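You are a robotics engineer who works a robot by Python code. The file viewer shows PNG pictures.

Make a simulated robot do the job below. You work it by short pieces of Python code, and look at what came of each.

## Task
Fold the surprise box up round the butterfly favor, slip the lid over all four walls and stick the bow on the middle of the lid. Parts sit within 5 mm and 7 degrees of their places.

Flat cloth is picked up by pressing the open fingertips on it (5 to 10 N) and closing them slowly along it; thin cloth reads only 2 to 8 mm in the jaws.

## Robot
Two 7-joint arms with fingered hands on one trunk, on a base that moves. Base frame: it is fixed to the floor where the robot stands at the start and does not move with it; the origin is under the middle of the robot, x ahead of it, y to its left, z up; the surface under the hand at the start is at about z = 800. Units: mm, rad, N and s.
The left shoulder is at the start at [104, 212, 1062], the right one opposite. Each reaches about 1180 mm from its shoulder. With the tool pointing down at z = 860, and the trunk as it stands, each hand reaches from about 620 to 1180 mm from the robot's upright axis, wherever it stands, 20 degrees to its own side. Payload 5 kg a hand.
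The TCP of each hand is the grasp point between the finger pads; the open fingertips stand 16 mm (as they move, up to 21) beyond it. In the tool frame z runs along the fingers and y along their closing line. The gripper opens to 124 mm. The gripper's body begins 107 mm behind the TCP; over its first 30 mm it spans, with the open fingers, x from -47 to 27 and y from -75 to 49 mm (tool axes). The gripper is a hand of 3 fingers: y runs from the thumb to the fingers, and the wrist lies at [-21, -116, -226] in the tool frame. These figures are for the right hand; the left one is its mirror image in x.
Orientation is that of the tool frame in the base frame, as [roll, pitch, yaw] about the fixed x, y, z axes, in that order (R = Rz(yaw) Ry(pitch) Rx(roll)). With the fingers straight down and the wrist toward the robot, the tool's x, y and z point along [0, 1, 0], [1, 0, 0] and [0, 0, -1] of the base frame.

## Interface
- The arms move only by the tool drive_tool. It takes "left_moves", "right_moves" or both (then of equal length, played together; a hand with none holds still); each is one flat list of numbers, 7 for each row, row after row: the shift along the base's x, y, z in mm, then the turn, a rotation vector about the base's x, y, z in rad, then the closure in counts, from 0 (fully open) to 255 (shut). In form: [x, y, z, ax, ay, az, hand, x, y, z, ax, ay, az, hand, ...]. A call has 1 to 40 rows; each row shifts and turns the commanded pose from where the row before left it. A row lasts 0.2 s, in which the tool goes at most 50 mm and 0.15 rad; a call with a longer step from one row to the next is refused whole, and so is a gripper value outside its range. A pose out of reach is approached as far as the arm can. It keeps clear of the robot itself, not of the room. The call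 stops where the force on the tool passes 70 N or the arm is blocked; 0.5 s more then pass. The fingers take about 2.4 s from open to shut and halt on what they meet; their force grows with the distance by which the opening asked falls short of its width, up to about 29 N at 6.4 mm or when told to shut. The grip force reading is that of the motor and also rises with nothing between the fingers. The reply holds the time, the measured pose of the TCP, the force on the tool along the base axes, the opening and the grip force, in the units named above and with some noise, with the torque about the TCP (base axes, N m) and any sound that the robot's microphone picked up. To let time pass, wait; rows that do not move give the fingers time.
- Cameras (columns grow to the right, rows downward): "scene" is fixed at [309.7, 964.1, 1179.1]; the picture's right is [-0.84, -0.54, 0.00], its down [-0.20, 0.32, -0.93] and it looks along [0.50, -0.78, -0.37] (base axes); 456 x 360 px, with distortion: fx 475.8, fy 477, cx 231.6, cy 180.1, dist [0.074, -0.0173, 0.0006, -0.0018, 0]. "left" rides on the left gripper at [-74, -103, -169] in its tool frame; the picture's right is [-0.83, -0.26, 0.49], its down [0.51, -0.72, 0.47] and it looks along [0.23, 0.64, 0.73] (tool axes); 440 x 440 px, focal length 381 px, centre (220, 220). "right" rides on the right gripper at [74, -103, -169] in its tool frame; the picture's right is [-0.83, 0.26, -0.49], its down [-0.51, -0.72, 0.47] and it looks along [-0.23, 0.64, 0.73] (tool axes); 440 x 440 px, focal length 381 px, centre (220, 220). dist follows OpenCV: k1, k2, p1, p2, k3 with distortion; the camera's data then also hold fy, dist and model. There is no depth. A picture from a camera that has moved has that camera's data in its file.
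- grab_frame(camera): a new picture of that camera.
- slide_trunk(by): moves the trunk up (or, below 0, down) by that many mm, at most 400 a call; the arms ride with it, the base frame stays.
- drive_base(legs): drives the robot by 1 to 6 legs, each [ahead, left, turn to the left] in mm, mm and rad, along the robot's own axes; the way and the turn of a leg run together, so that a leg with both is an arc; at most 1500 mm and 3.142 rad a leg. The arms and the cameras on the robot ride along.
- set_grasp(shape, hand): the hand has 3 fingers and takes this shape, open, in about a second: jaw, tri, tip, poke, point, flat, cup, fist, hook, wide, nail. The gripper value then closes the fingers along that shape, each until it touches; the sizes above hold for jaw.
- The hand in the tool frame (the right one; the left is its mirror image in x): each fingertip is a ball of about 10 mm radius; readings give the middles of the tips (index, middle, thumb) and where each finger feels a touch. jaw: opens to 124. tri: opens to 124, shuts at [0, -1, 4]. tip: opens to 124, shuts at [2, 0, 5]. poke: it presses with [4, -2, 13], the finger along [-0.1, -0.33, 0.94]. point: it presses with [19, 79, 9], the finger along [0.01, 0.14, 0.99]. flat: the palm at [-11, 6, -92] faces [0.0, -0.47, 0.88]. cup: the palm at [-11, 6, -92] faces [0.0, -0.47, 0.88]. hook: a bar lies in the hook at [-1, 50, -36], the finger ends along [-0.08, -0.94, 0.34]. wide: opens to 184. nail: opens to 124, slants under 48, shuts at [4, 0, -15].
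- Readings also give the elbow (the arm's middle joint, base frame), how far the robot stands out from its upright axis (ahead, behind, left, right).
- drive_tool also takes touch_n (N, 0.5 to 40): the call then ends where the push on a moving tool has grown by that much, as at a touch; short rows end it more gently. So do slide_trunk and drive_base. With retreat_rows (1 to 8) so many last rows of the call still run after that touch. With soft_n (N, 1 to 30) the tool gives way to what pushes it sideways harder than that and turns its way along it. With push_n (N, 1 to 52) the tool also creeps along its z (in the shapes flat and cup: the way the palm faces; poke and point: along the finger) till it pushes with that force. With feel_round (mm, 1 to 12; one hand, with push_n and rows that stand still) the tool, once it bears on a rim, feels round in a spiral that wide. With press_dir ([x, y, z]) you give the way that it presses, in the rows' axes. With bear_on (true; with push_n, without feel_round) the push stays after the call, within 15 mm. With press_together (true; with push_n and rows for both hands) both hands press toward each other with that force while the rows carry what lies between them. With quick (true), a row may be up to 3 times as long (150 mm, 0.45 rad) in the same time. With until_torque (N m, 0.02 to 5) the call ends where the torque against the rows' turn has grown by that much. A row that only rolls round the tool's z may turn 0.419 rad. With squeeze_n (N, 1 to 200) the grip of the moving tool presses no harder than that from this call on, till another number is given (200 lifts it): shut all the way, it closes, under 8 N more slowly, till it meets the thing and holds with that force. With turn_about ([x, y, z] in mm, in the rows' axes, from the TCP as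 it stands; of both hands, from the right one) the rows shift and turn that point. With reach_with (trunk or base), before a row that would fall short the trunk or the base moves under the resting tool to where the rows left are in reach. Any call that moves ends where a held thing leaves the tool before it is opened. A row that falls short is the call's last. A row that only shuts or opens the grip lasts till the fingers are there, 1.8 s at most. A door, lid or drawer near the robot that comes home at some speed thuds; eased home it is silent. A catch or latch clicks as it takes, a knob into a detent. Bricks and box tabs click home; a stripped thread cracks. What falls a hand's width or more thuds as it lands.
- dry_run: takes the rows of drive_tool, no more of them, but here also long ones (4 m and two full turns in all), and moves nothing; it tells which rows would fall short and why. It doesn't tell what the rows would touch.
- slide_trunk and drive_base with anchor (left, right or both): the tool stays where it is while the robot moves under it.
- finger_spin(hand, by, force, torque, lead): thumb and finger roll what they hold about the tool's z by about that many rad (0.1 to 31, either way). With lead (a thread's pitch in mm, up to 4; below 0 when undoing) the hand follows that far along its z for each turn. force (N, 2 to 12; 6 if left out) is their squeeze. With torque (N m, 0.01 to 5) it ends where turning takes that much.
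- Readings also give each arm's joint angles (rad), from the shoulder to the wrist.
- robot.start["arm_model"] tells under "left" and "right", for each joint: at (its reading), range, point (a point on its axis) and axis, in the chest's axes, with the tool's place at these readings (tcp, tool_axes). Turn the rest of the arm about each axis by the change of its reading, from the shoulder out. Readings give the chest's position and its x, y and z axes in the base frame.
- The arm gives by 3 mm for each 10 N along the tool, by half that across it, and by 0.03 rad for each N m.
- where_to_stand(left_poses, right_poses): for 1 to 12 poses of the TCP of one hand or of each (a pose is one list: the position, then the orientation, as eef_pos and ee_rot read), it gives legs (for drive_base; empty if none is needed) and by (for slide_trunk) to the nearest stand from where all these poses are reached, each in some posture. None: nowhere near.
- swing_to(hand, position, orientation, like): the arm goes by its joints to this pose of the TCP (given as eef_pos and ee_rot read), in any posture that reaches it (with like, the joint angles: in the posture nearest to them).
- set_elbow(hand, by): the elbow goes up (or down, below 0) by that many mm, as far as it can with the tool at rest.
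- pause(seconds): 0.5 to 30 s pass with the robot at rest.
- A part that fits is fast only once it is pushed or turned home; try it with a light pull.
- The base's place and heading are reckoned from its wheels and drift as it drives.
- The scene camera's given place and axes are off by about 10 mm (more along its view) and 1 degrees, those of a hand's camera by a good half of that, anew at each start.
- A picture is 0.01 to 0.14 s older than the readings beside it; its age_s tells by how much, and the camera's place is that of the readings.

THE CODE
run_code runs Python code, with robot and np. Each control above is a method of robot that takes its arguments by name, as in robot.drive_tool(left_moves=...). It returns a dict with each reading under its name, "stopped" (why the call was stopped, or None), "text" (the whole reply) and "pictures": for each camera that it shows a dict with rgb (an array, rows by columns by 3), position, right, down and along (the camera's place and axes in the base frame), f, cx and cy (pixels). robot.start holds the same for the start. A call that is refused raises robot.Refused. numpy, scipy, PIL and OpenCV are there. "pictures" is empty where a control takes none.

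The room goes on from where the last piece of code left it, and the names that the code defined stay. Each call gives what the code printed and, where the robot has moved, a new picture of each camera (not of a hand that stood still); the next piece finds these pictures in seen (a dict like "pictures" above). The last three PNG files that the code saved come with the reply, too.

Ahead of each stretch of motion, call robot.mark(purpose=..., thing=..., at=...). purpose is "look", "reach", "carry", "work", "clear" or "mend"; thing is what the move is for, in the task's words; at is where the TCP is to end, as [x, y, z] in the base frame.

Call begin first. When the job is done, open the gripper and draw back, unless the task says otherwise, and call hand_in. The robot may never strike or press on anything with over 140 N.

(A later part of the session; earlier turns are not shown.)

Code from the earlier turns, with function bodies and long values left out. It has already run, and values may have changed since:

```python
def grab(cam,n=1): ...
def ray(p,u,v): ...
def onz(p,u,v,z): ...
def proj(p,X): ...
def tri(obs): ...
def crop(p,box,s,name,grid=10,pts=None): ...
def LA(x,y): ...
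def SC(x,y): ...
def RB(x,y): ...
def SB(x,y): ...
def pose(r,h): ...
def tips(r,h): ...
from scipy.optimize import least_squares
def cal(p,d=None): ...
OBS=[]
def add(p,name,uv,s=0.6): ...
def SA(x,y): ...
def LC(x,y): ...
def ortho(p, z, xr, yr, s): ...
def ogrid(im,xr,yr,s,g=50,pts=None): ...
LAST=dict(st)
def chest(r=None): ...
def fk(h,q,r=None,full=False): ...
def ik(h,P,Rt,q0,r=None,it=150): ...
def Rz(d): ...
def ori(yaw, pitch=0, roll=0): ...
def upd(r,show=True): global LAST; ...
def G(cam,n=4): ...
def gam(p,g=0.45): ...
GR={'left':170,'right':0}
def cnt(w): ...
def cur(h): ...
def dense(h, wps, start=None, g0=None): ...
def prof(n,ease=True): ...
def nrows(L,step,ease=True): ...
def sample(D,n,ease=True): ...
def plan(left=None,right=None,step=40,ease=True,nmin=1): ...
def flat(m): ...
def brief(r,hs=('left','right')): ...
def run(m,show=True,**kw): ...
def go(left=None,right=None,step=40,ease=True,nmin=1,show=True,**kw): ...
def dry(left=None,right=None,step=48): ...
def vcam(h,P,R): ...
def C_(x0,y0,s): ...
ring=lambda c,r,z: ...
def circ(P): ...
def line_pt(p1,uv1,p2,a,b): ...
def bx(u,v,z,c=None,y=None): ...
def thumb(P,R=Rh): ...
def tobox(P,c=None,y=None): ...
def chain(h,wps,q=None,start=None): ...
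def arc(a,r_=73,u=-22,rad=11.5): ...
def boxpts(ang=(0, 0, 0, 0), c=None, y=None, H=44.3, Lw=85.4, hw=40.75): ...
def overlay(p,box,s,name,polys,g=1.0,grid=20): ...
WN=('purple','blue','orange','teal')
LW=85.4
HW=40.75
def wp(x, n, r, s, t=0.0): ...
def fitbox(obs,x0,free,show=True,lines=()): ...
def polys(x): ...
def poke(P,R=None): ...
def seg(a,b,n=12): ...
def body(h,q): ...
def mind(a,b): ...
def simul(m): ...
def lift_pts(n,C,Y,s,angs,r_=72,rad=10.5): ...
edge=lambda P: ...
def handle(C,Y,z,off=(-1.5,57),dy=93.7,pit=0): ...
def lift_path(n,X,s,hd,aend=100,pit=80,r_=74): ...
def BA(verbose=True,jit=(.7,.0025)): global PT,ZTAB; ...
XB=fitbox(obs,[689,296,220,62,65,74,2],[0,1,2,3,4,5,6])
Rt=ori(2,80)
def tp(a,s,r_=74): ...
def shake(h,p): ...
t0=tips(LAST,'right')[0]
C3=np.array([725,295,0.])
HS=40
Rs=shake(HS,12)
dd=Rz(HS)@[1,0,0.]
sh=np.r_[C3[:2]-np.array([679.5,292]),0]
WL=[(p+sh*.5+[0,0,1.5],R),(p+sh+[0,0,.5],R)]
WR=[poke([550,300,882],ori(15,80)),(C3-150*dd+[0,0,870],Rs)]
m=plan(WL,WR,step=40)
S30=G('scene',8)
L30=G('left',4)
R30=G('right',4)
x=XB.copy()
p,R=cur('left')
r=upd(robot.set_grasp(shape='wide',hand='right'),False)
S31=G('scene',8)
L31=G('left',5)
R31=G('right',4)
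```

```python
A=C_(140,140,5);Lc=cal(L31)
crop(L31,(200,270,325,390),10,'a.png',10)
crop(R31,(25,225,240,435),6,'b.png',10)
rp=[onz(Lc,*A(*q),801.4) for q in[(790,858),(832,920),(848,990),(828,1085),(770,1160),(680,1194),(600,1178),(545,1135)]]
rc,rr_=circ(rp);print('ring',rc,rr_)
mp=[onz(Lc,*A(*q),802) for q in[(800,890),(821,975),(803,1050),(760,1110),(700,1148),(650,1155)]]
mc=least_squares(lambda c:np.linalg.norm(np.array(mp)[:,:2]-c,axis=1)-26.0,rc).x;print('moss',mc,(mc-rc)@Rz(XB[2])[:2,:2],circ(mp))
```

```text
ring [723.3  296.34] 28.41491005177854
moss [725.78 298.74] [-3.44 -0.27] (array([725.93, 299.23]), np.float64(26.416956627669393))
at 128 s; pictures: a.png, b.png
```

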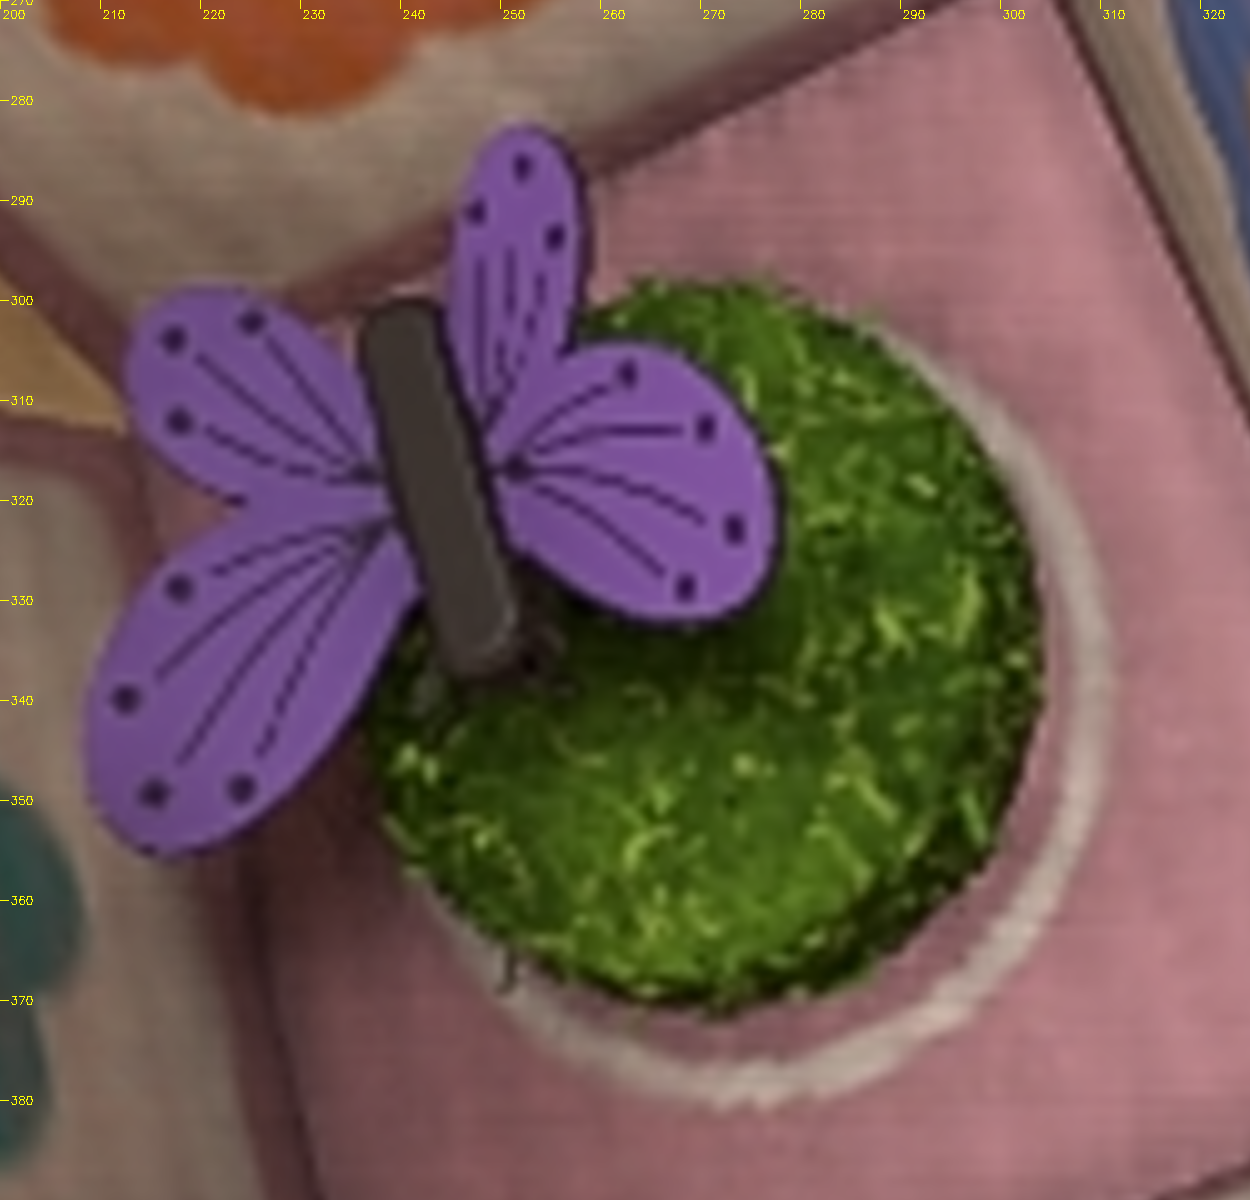

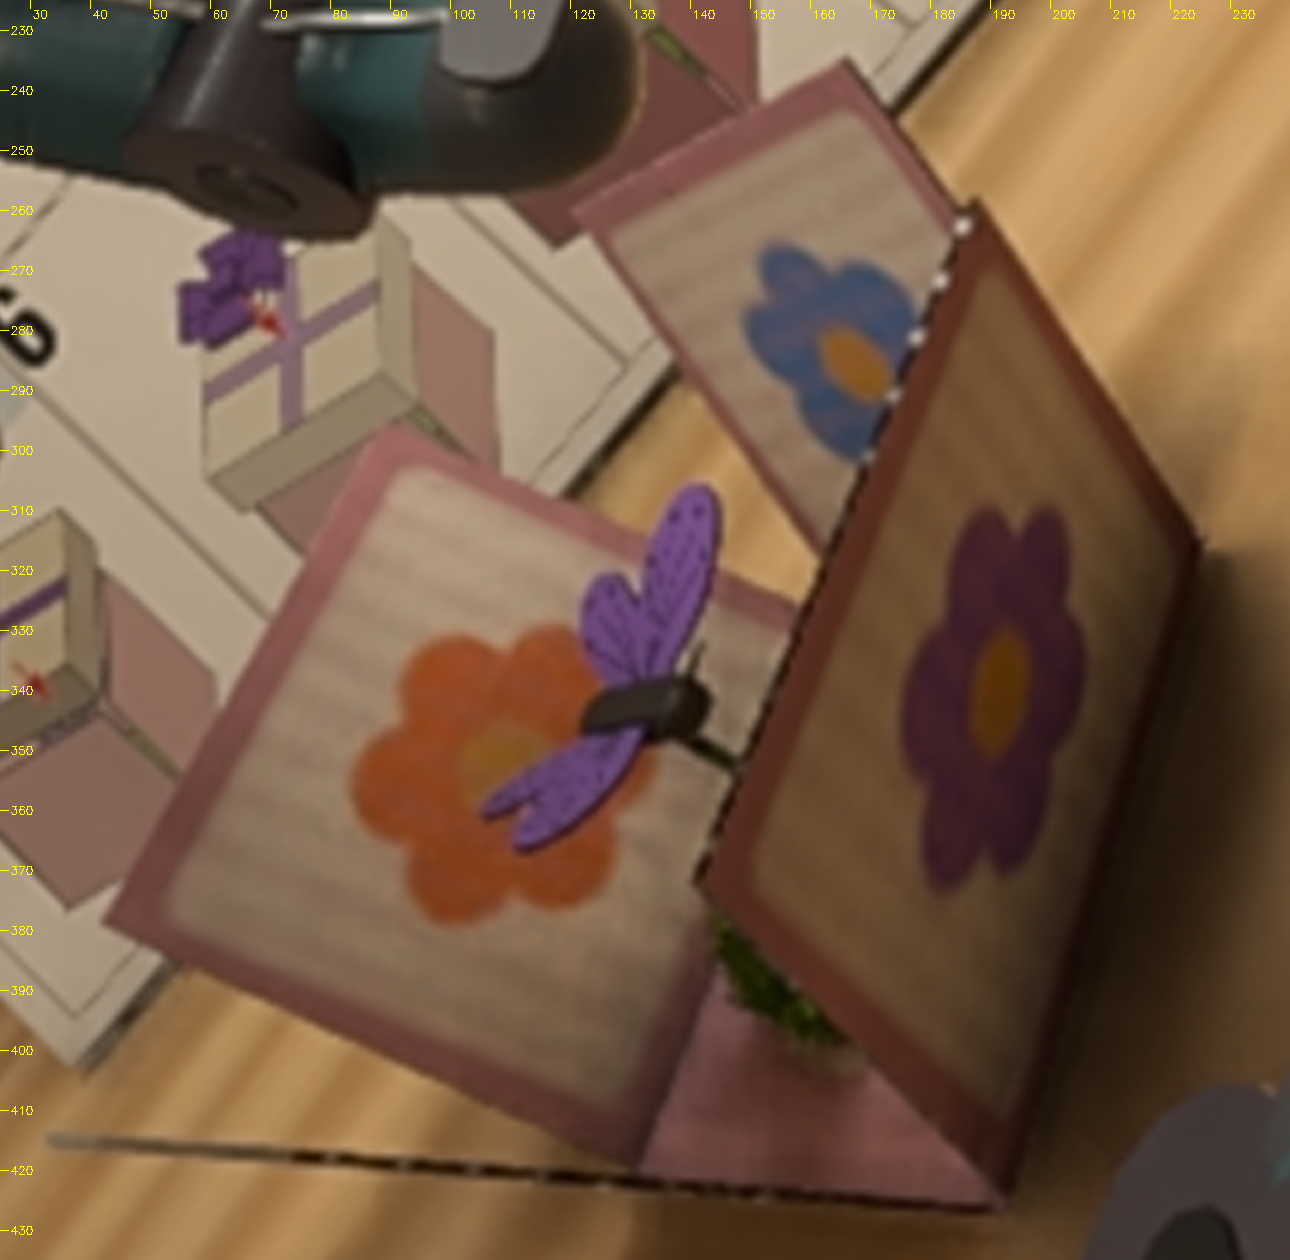

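```python
A=C_(140,140,5);A2=C_(200,270,10);B=C_(25,225,6);Cc=C_(150,60,5.5)
cs={'n_ob':(A(538,288),B(386,424)),'n_ot':(A(84,556),B(105,920)),'n_bo':(A(846,308),B(572,211)),'n_bp':(A(1157,872),B(848,59)),'n_blue':(A(950,737),B(856,364)),'n_or':(A(451,603),B(503,765)),'n_sp':(A2(734,527),B(699,510)),'n_sp2':(A2(686,587),B(677,518))}
for n,(a,b) in cs.items(): print(n,tri([(cal(L31),*a),(cal(R31),*b)]))
for n in('n_ob','n_ot','n_bo','n_bp','n_blue','n_or'): add(L31,n,cs[n][0],.7);add(R31,n,cs[n][1],.7)
add(R31,'sh_b1',B(627,368),.7);add(R31,'sheetL',B(80,1068),.9)
b30=C_(60,140,4.5)
add(R30,'sh_a2',b30(706,137),.7);add(R30,'sh_a3',b30(512,368),.7);add(R30,'sheetR',b30(787,150),.9);add(R30,'sh_p7',b30(261,571),.7);add(R30,'sh_b2',b30(314,659),.7)
OBS=[o for o in OBS if not(o[0] is R31 and o[1]=='sh_b1')]
print(proj(cal(R31),[PT['sh_b1'],PT['sh_b2'],PT['sheetL']]),B(627,368),B(80,1068))
BA()
obs=[(L31,A(538,288),'orange',LW,-HW),(L31,A(84,556),'orange',LW,HW),(L31,A(846,308),'blue',LW,HW),(L31,A(1157,872),'blue',LW,-HW),(L31,A(950,737),'blue',43,0,.7),(L31,A(451,603),'orange',43,0,.7),(L31,A(226,1083),'teal',43,0,.7),
(R31,B(386,424),'orange',LW,-HW),(R31,B(105,920),'orange',LW,HW),(R31,B(572,211),'blue',LW,HW),(R31,B(848,59),'blue',LW,-HW),(R31,B(974,200),'purple',LW,HW),(R31,B(697,880),'purple',LW,-HW),(R31,B(1000,692),'purple',43,0,-.7),(R31,B(47,1138),'teal',LW,-HW),(R31,B(290,1156),'teal',LW,HW),
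(S31,Cc(548,744),'teal',43,0,-.7),(S31,Cc(503,594),'blue',43,0,.7),(S31,Cc(724,668),'purple',43,0,.7)]
XB=fitbox(obs,XB,[0,1,2,3,4,5,6])
Lc=cal(L31);rc,_=circ([onz(Lc,*A(*q),801.4) for q in[(790,858),(832,920),(848,990),(828,1085),(770,1160),(680,1194),(600,1178),(545,1135)]]);print('ring',rc)
# symmetric wing spots: fit favor pose, spot radii/heights free (mirror pairs)
prs=[((174,339),(521,166)),((252,322),(476,212)),((180,422),(555,237)),((180,588),(627,374)),((125,699),(705,427)),((154,794),(734,527)),((241,790),(686,587))]
def rs(z):
    c=z[:2];y=z[2];r=[]
    for i,(a,b) in enumerate(prs):
        u,v,h=z[3+3*i:6+3*i]
        r+=list(proj(Lc,bx(u,-v,h,c,y))[0]-A2(*a))+list(proj(Lc,bx(u,v,h,c,y))[0]-A2(*b))
    u,v,h=z[3+15:6+15];r+=list(proj(cal(R31),bx(u,v,h,c,y))[0]-B(699,510))
    r+=list(proj(Lc,bx(0,0,z[-1],c,y))[0]-A2(438,482));r.append(z[-1]-850)
    return np.array(r)
z0=np.r_[rc,219.5,np.ravel([[-14,16,856],[-14,12,853],[-8,18,856],[6,20,858],[12,24,860],[17,22,860],[17,17,856]]),850]
s=least_squares(rs,z0);print(s.x,np.abs(s.fun).max(),'offset',(s.x[:2]-rc)@Rz(XB[2])[:2,:2],s.x[2]-XB[2])
```

```text
n_ob (array([801.71, 306.97, 882.96]), [0.6, 0.6])
n_ot (array([751.5 , 369.91, 882.91]), [0.5, 0.5])
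n_bo (array([802.15, 262.  , 880.79]), [0.9, 0.9])
n_bp (array([739.21, 211.62, 880.26]), [0.8, 0.8])
n_blue (array([760.41, 249.39, 842.21]), [0.7, 0.7])
n_or (array([766.38, 330.62, 844.43]), [0.8, 0.8])
n_sp (array([725.78, 271.4 , 861.32]), [0.6, 0.6])
n_sp2 (array([720.95, 272.1 , 864.79]), [1.1, 1.1])
[[ 83.88 341.65]
 [131.2  286.32]
 [ 39.39 403.77]] (129.5, 286.3333333333333) (38.333333333333336, 403.0)
scene [-7.63 -0.53 13.44] [-1.17 -0.6  -0.11]
left [ 7.24 -1.    1.95] [-0.07 -0.68 -0.47]
right [-7.    6.62  2.86] [-0.45  0.09  0.44]
table 800.1 rms 0.3190649806163648
left [-0.44 -0.2   0.33] [ 0.07 -0.14  0.06]
right [ 0.08  0.01 -0.01] [-0.01  0.04  0.01]
right [-0.54  0.16 -0.1 ] [-0.01 -0.14  0.01]
right [-0.01 -0.05  0.13] [ 0.01 -0.02 -0.01]
left [ 0.14 -0.07 -0.18] [ 0.05  0.02 -0.05]
left [ 0.41  0.28 -0.27] [-0.01  0.12 -0.02]
left [ 0.42 -0.09  0.02] [-0.01  0.01 -0.07]
left [-0.33 -0.41  0.05] [ 0.04 -0.03  0.02]
left [-0.06  0.36 -0.09] [-0.11 -0.02  0.02]
left [0.08 0.13 0.03] [-0.04  0.02  0.01]
left [-0.13 -0.03  0.12] [ 0.01 -0.02 -0.  ]
right [ 0.13 -0.05 -0.05] [-0.01  0.03 -0.01]
right [0.22 0.01 0.06] [-0.    0.08  0.03]
fit [723.95 296.68 218.26  61.12  67.82  74.24  73.29   0.     0.     0.  ] res [ 0.1 -0.3 -1.  -0.   0.  -0.7 -0.5  0.2 -0.4 -0.   0.5  0.1  0.  -0.2
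  0.1 -0.7 -0.7  0.4  0.8 -0.2  0.3 -0.3  0.6 -0.9 -0.6  0.5  0.2 -0.3
 -0.3  0.2  1.   0.   0.  -0.3  0.4  1.2 -0.1  0.1]
ring [723.63 296.54]
[725.86 298.38 217.53 -15.67  14.27 856.16 -15.55   9.24 853.53  -9.39
  15.16 856.57   2.63  17.42 858.01   9.4   22.01 860.53  16.19  21.56
 860.62  17.24  16.62 857.72 850.22] 0.4015972401355157 offset [-2.89 -0.07] -0.7281588567853419
at 128 s; pictures: none, as the robot has not moved
```

```python
cw=lambda w:float(np.clip((184-w)/184*255,0,255))
Rb=ori(XB[2]-180);P=lambda u,z,v=3:bx(u,v,z,XB,XB[2])
r=go(left=[(P(15,880),Rb),(P(15,842),Rb)],step=18)
print(tobox(tips(LAST,'left'),XB,XB[2]))
S32=G('scene',6)
overlay(S32,(170,110,340,230),8,'c.png',polys(XB),.7)
```

```text
t 129.4 stopped None
left [712.8, 285.9, 843.6] [-3.139, -0.001, 2.241] F [-1.7, -0.7, 1.7] M [-0.05, 0.07, -0.01] w 183.6 0.0 
   q [2.564, 1.007, -1.967, 2.136, 1.038, -1.534, 1.826] elb [376.8, 600.4, 1147.5] tips [[-8.9, 102.9, -20.7], [14.4, 102.2, -17.8], [0.4, -102.9, -19.9]]
  >> left_touch: [-, -, [0.9, -72.8, -22.8]]
[[-87.54  10.22 864.02]
 [-86.78 -13.08 861.15]
 [118.28   1.44 863.77]]
at 129 s; pictures: scene, left, c.png
```

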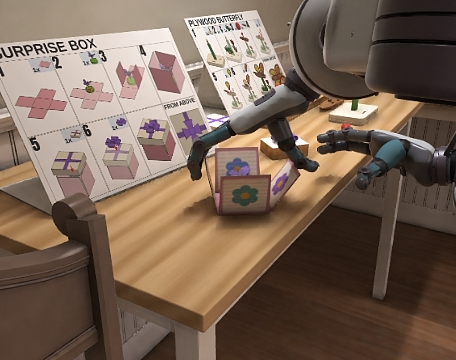

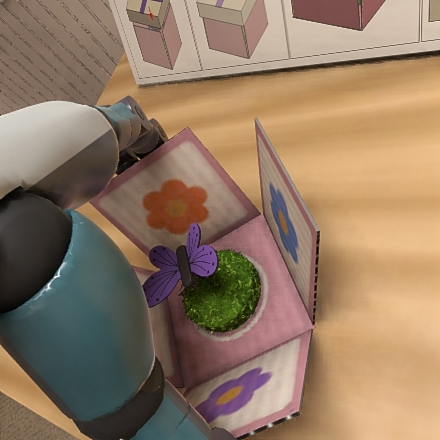

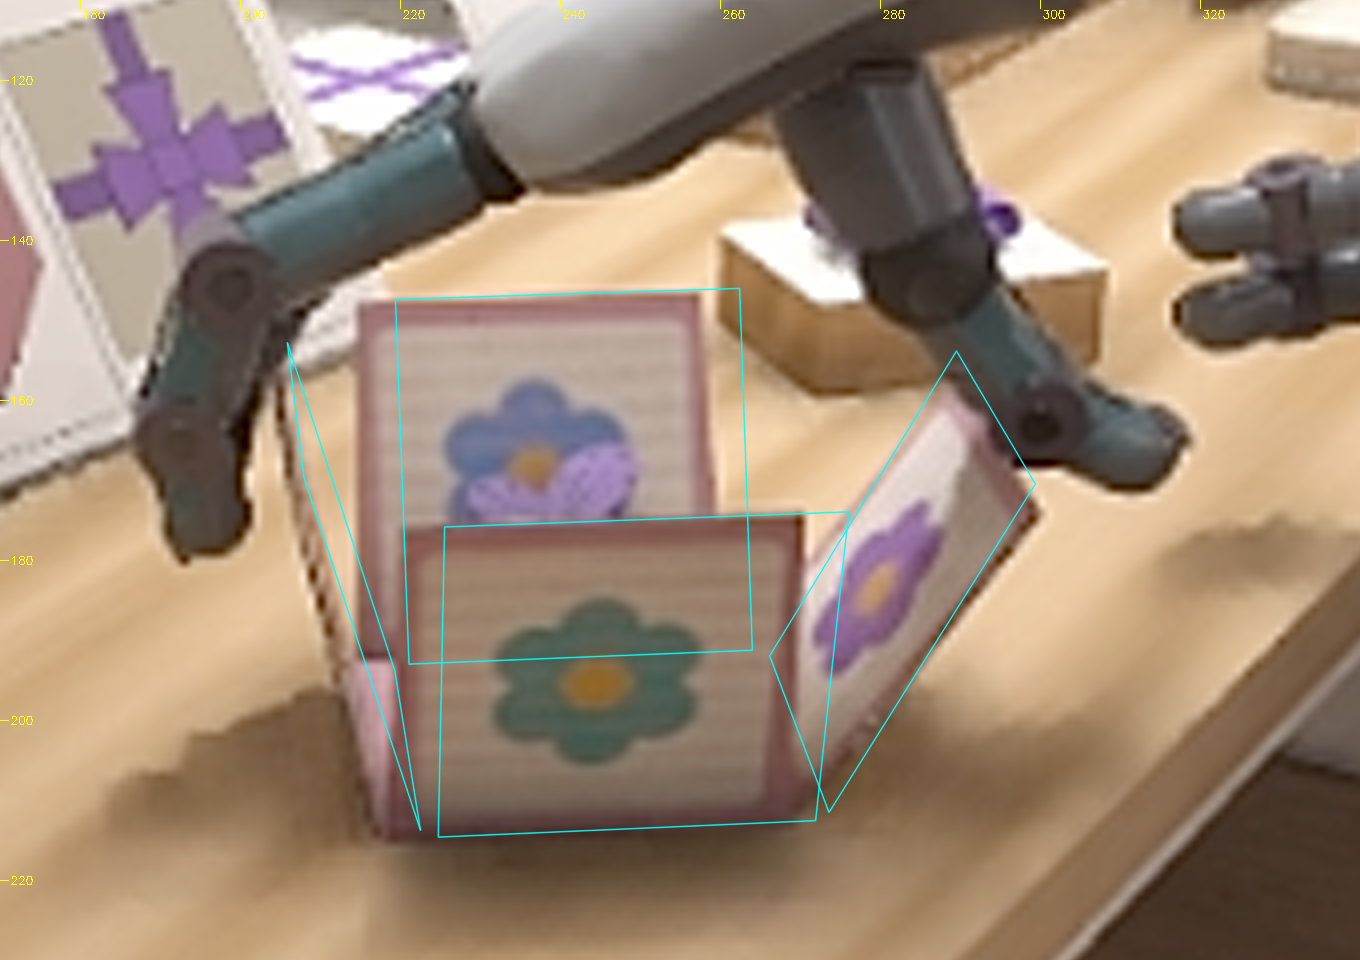

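```python
robot.mark(purpose='work',thing='surprise box wall',at=[float(v) for v in P(-8,877)])
sched=[(184,15,843.6),(172,12,852),(150,7,861),(124,1,868),(100,-4,873),(72,-8,877)]
ws=np.r_[np.arange(178,73,-7.5),72];sw=np.array(sched)[::-1]
pts=np.array([cur('left')[0]]+[P(np.interp(w,sw[:,0],sw[:,1]),np.interp(w,sw[:,0],sw[:,2])) for w in ws])
rows=np.c_[np.diff(pts,axis=0),np.zeros((len(ws),3)),np.round([cw(w) for w in ws])]
r=run({'left_moves':np.r_[rows,[[0,0,0,0,0,0,rows[-1,6]]]*2]},touch_n=8)
print(tobox(tips(LAST,'left'),XB,XB[2]))
S33=G('scene',6);L33=G('left',4);R33=G('right',4)
x=XB.copy();x[:2]=P(-8,0,0)[:2];x[3]=97;x[5]=97
overlay(S33,(170,110,340,230),8,'c.png',polys(x),.7);overlay(L33,(140,140,380,400),5,'a.png',polys(x),.8);overlay(R33,(0,200,250,440),5,'b.png',polys(x),.8)
```

```text
t 130.9 stopped stopped in row 5 (left hand): the held thing left the tool; the commanded pose is now the measured one
left [717.4, 288.1, 855.1] [-3.139, 0.0, 2.241] F [-1.2, 0.0, 0.5] M [-0.05, 0.04, -0.03] w 163.8 4.8 
   q [2.59, 1.007, -1.974, 2.128, 1.058, -1.531, 1.81] elb [373.2, 598.3, 1152.1] tips [[-8.7, 87.9, -7.2], [15.0, 87.3, -6.4], [-0.3, -87.4, -7.1]]
  >> left_touch: [-, -, [1.0, -67.3, -16.0]]
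  >> stopped in row 5 (left hand): the held thing left the tool; the commanded pose is now the measured one
[[-77.48  11.16 862.07]
 [-76.82 -12.54 861.27]
 [ 97.84   3.2  862.43]]
at 132 s; pictures: scene, left, c.png, a.png, b.png
```

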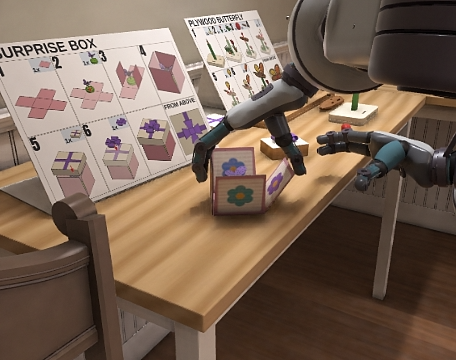

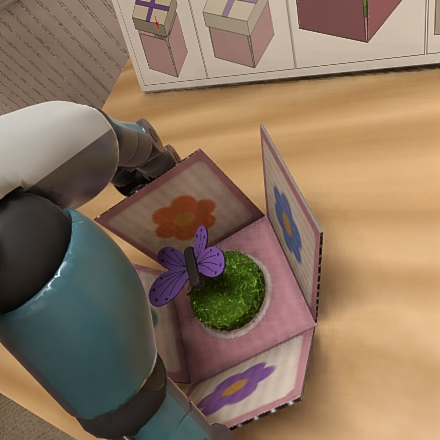

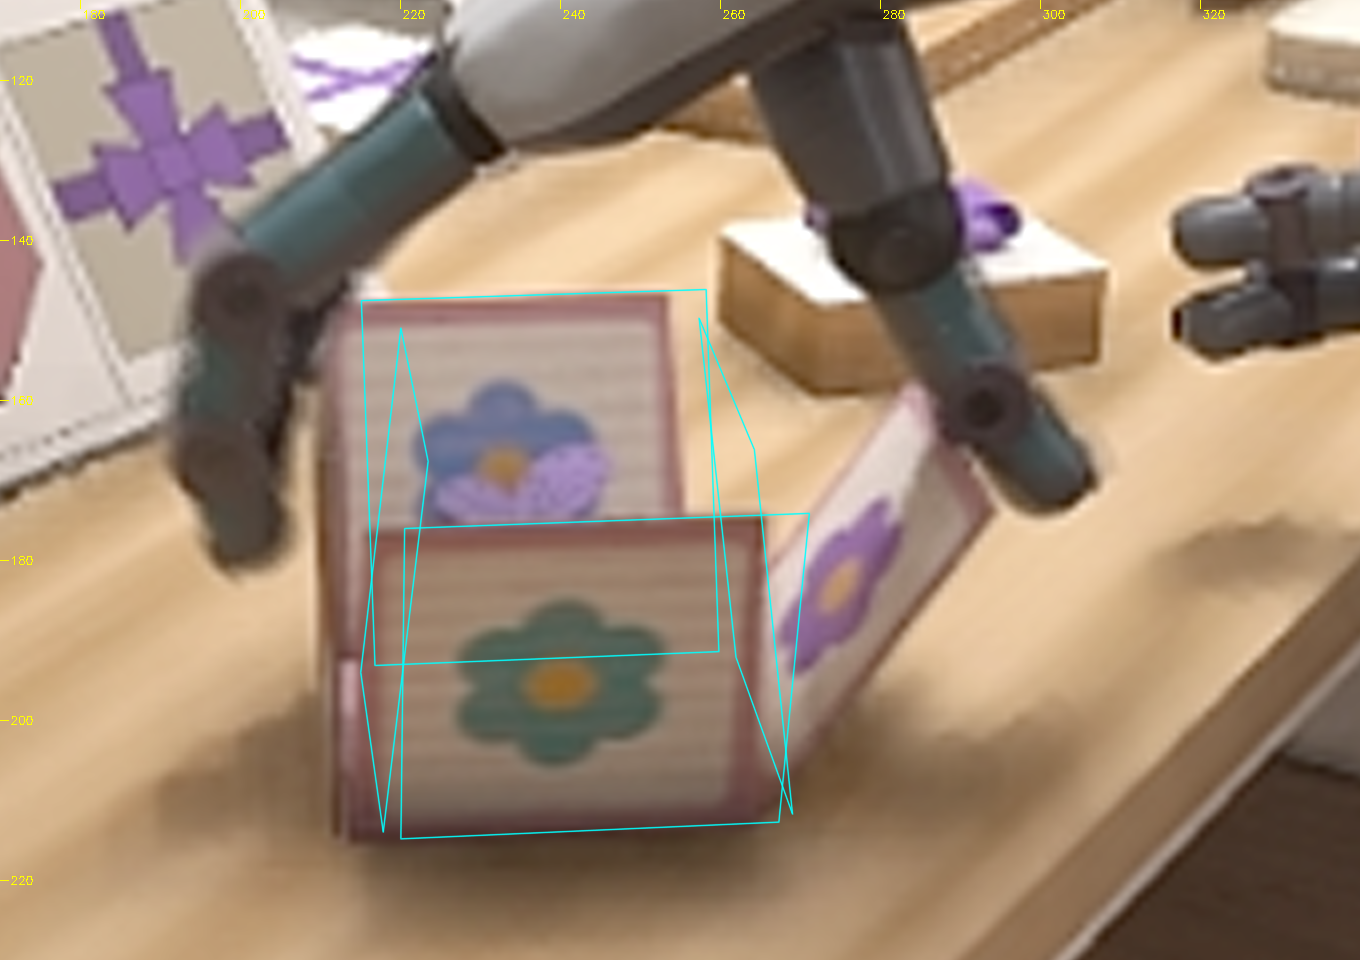

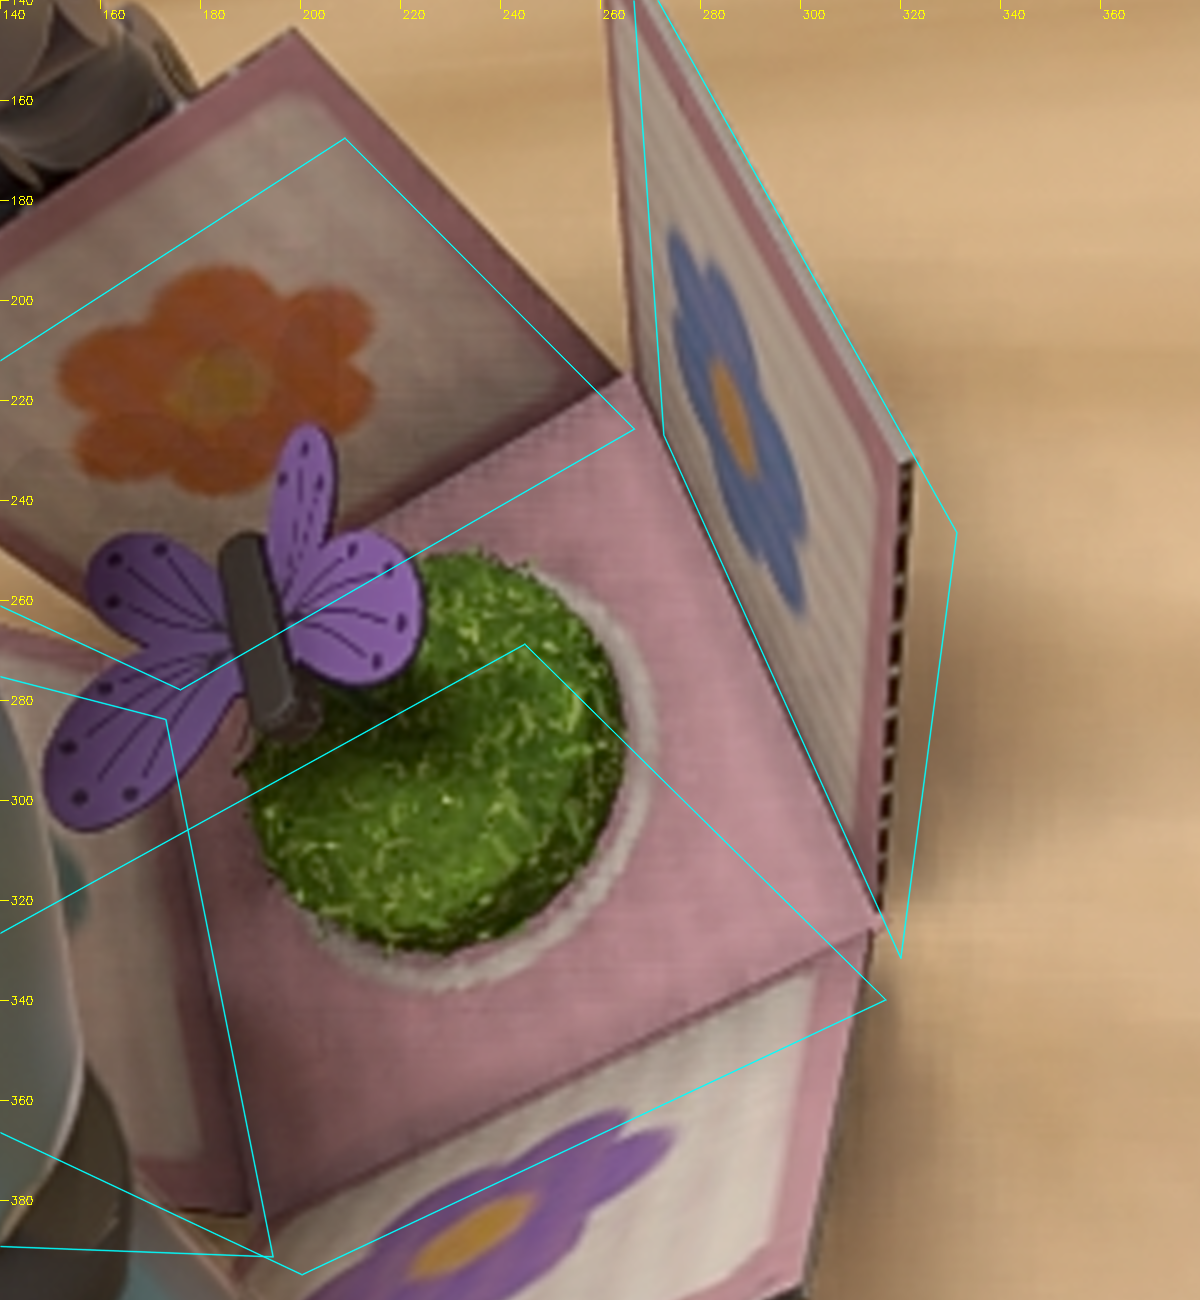

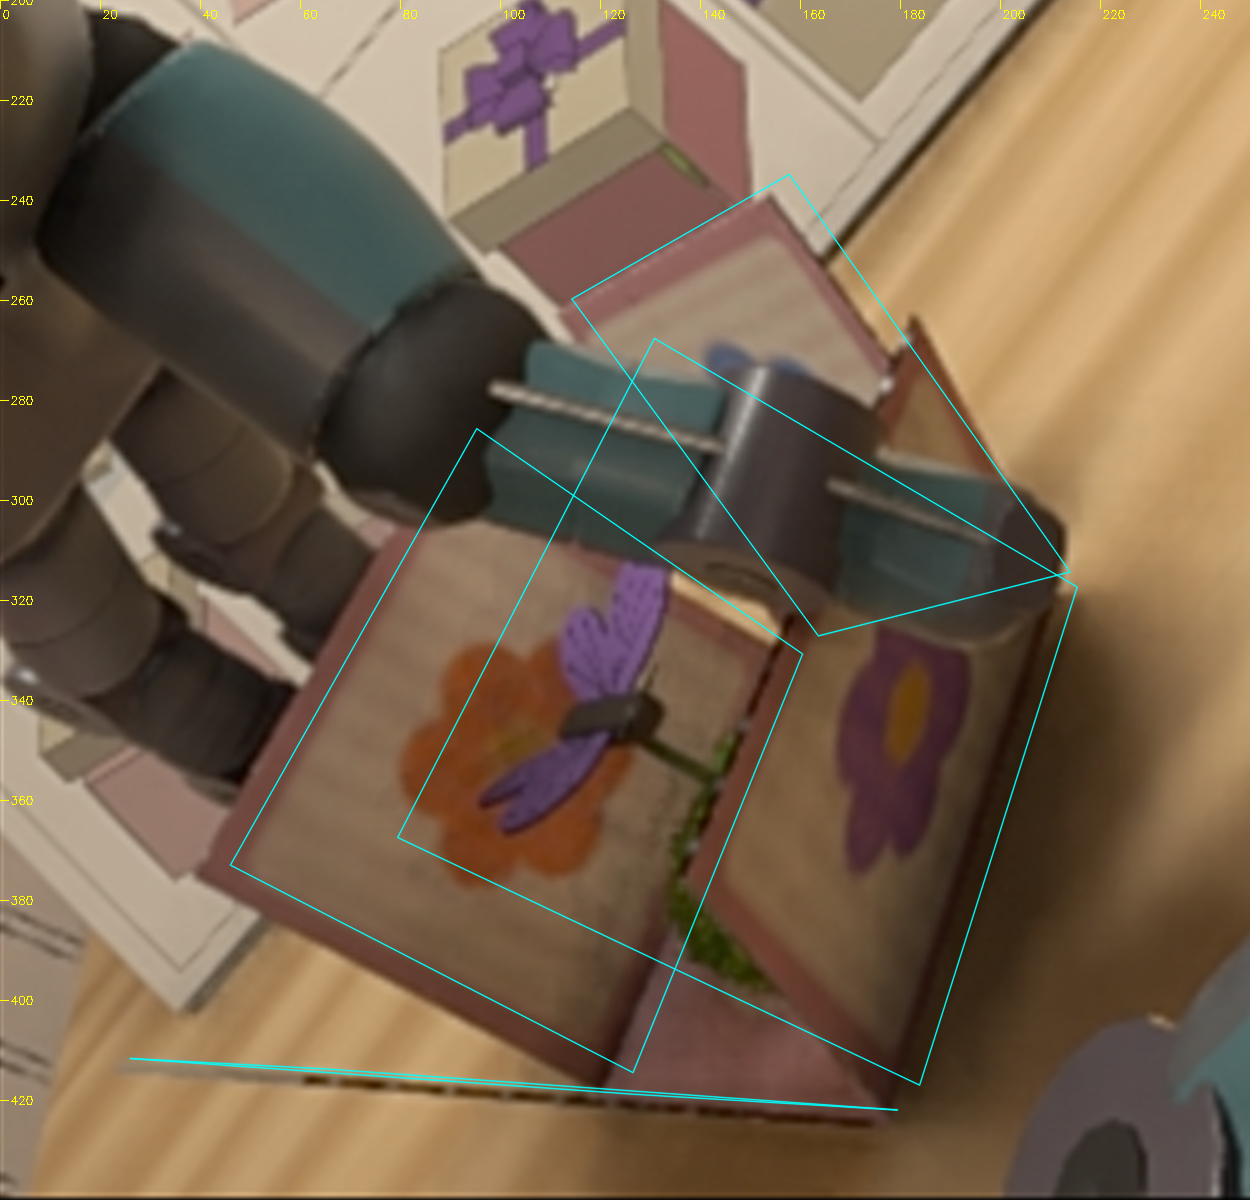

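```python
import inspect
S34=G('scene',6);L34=G('left',6);R34=G('right',6)
crop(gam(S34,0.8),(0,0,456,360),2.4,'a.png',40)
crop(gam(L34,0.8),(0,0,440,440),2.2,'b.png',40)
crop(gam(R34,0.8),(0,0,440,440),2.2,'c.png',40)
print(WN,XB)
```

```text
('purple', 'blue', 'orange', 'teal') [723.95 296.68 218.26  61.12  67.82  74.24  73.29   0.     0.     0.  ]
at 132 s; pictures: a.png, b.png, c.png
```

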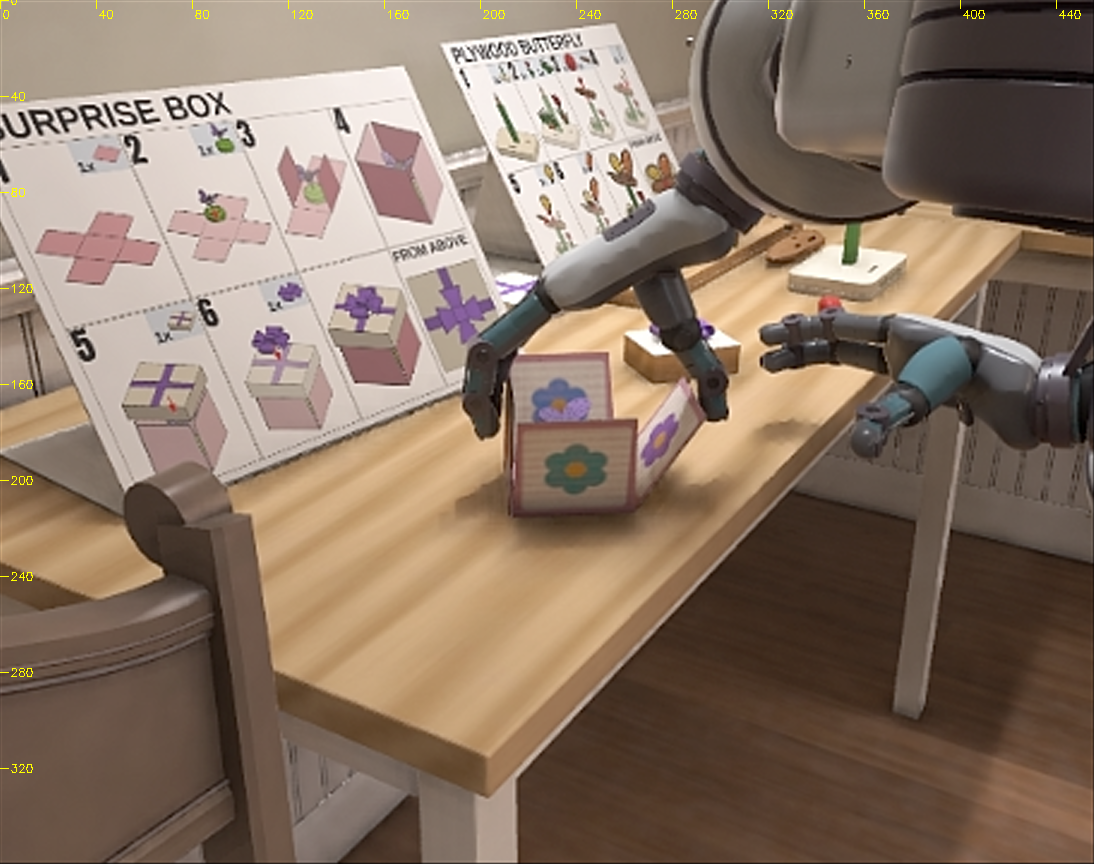

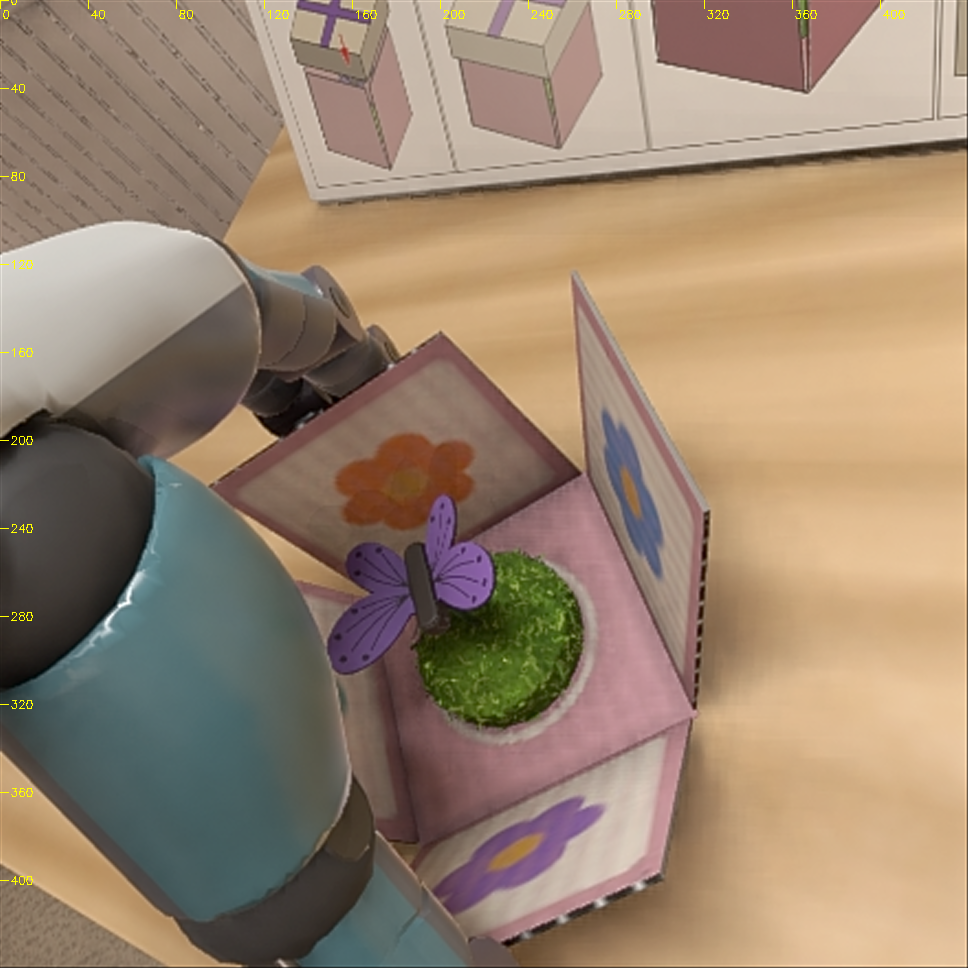

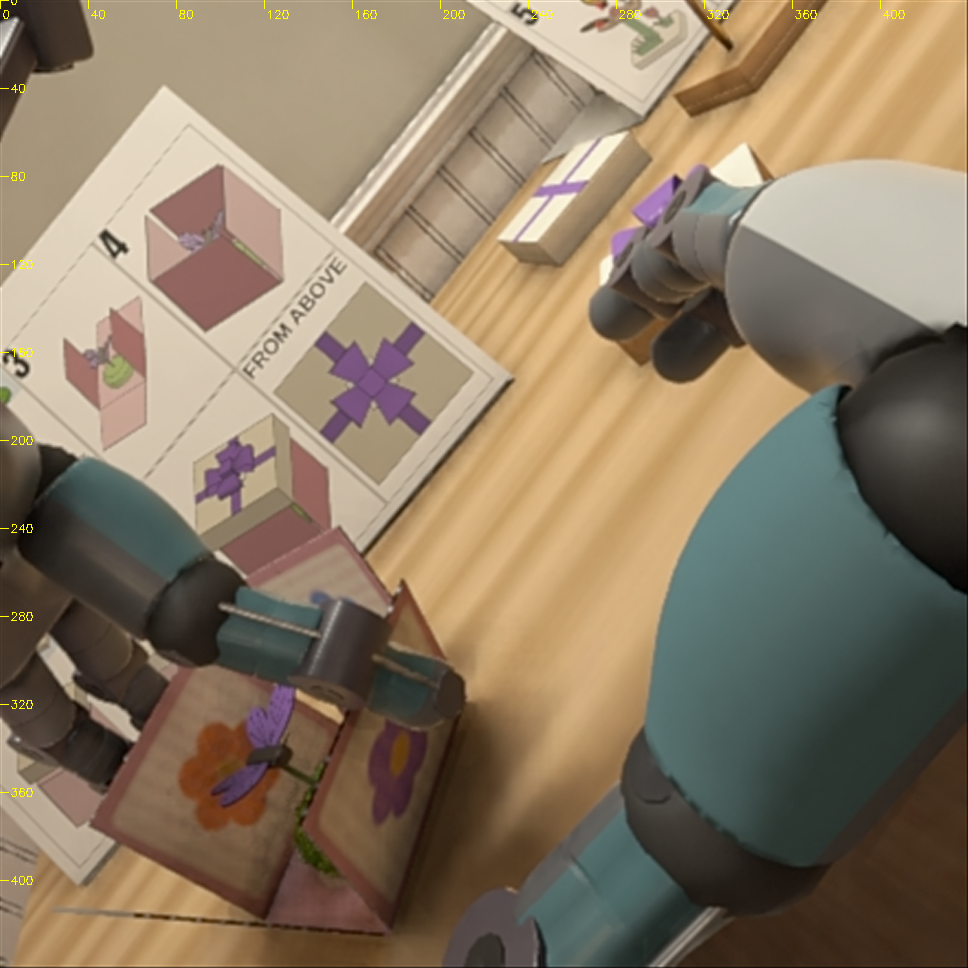

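```python
crop(gam(S34,0.7),(180,120,320,230),7,'a.png',10)
c=C_(0,0,2.2)
obs=[(L34,c(441,333),'orange',LW,-HW),(L34,c(213,486),'orange',LW,HW),(L34,c(574,272),'blue',LW,HW),(L34,c(708,511),'blue',LW,-HW),(L34,c(662,876),'purple',LW,HW),
(L34,c(583,474),'orange',0,-HW),(L34,c(695,712),'blue',0,-HW),(L34,c(418,845),'purple',0,-HW),
(R34,c(90,824),'orange',LW,HW),(R34,c(304,826),'purple',LW,-HW),(R34,c(402,581),'purple',LW,HW),(R34,c(389,932),'purple',0,-HW),(R34,c(266,917),'orange',0,HW),(R34,c(338,528),'blue',LW,-HW)]
X=fitbox(obs,[736,306,218,55,68,90,73],[0,1,2,3,4,5])
overlay(L34,(60,100,360,440),3,'b.png',polys(X),0.8)
overlay(R34,(0,200,240,440),4,'c.png',polys(X),0.7)
overlay(S34,(180,120,320,230),7,'a.png',polys(X),0.7)
```

```text
fit [735.87 307.41 218.04  54.52  67.49  92.11  73.     0.     0.     0.  ] res [ 0.6 -0.6 -3.6  1.1  0.1 -0.7  0.   1.  -0.   2.2 -2.7  3.  -3.2 -3.4
  6.1 -1.5 -2.4  0.1 -3.3 -0.2 -0.7 -1.4  0.1 -5.4  0.9 -1.6 -0.8 -1.8]
at 132 s; pictures: b.png, c.png, a.png
```

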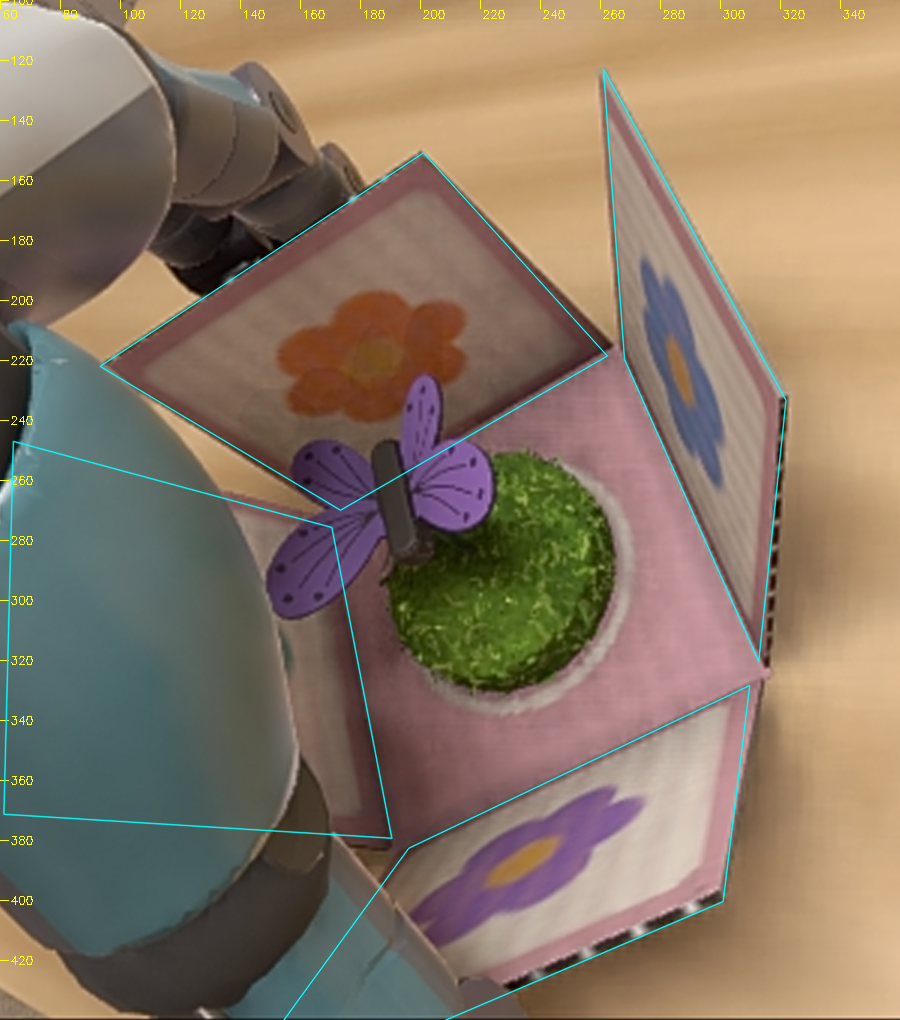

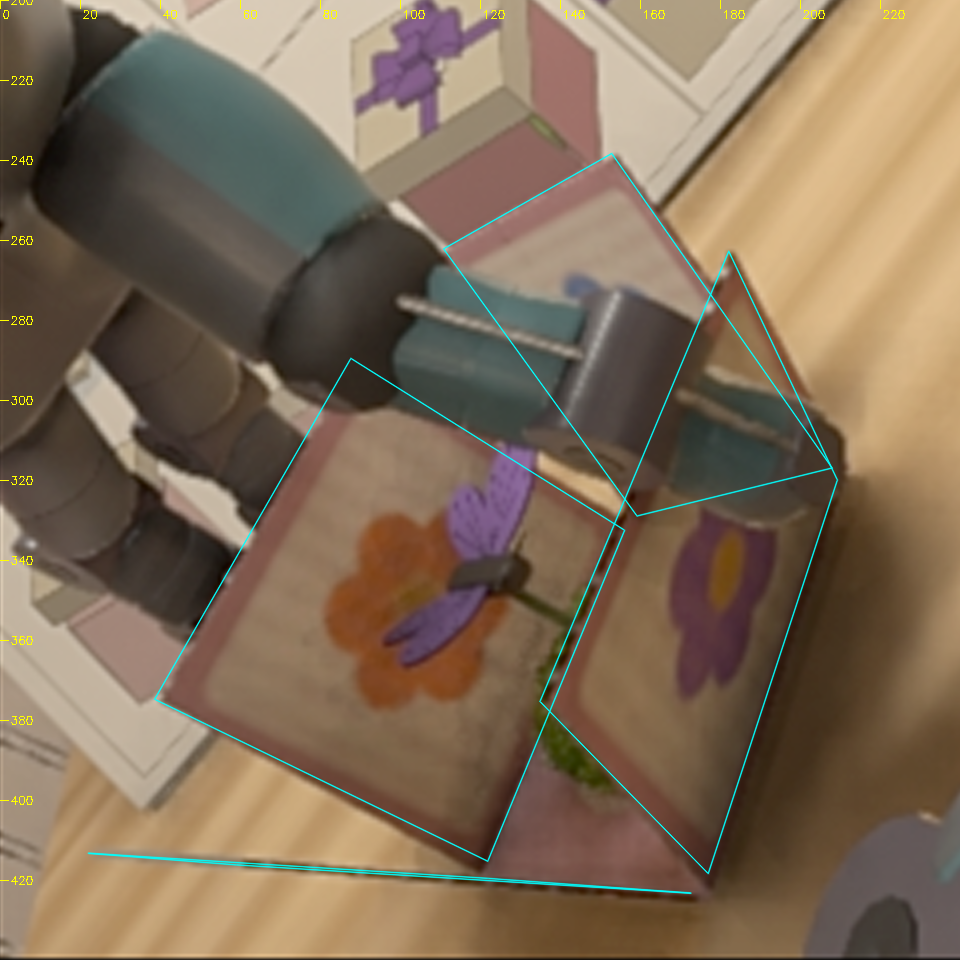

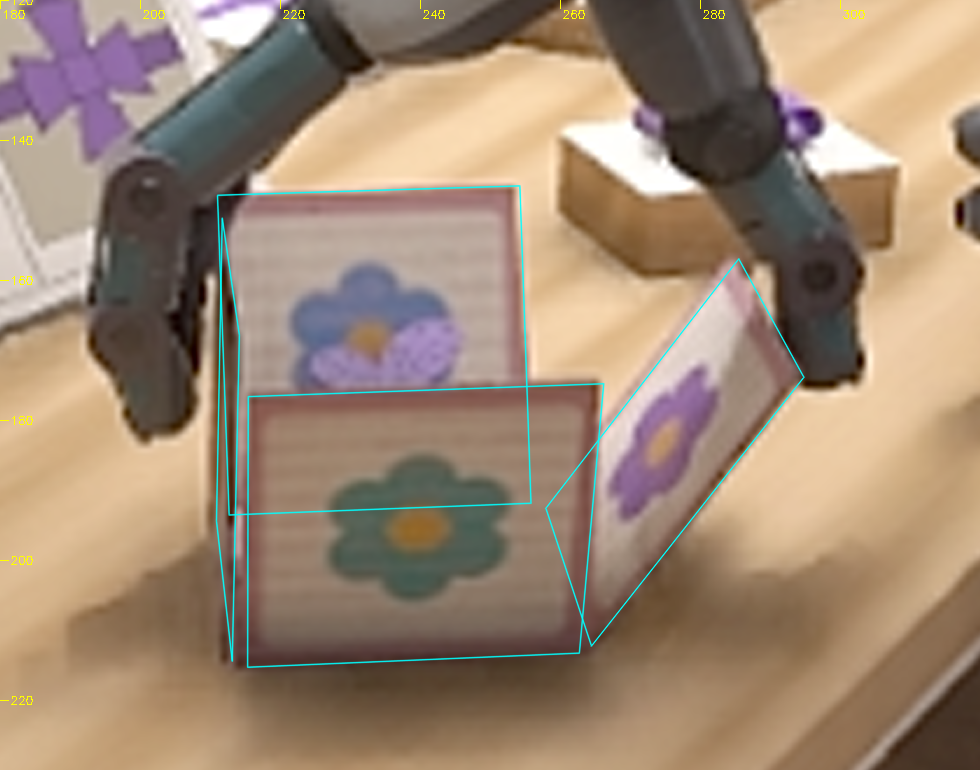

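```python
r=robot.grab_frame(camera='scene');print(r['text']);print([k for k in r])
T=tips(LAST,'left');print(T,[tobox(t,X,X[2]) for t in T])
crop(gam(S34,0.7),(180,120,320,230),7,'a.png',10,proj(cal(S34),T))
crop(gam(R34,0.7),(0,200,240,440),4,'c.png',20,proj(cal(R34),T))
crop(gam(L34,0.7),(60,100,360,440),3,'b.png',20,proj(cal(L34),T))
```

```text
taken
['stopped', 'text', 'taken', 'pictures']
[[791.71 335.89 862.07]
 [776.51 354.09 861.27]
 [649.11 233.59 862.43]] [array([-61.52,  11.98, 862.07]), array([-60.77, -11.72, 861.27]), array([113.82,   4.67, 862.43])]
at 132 s; pictures: a.png, c.png, b.png
```

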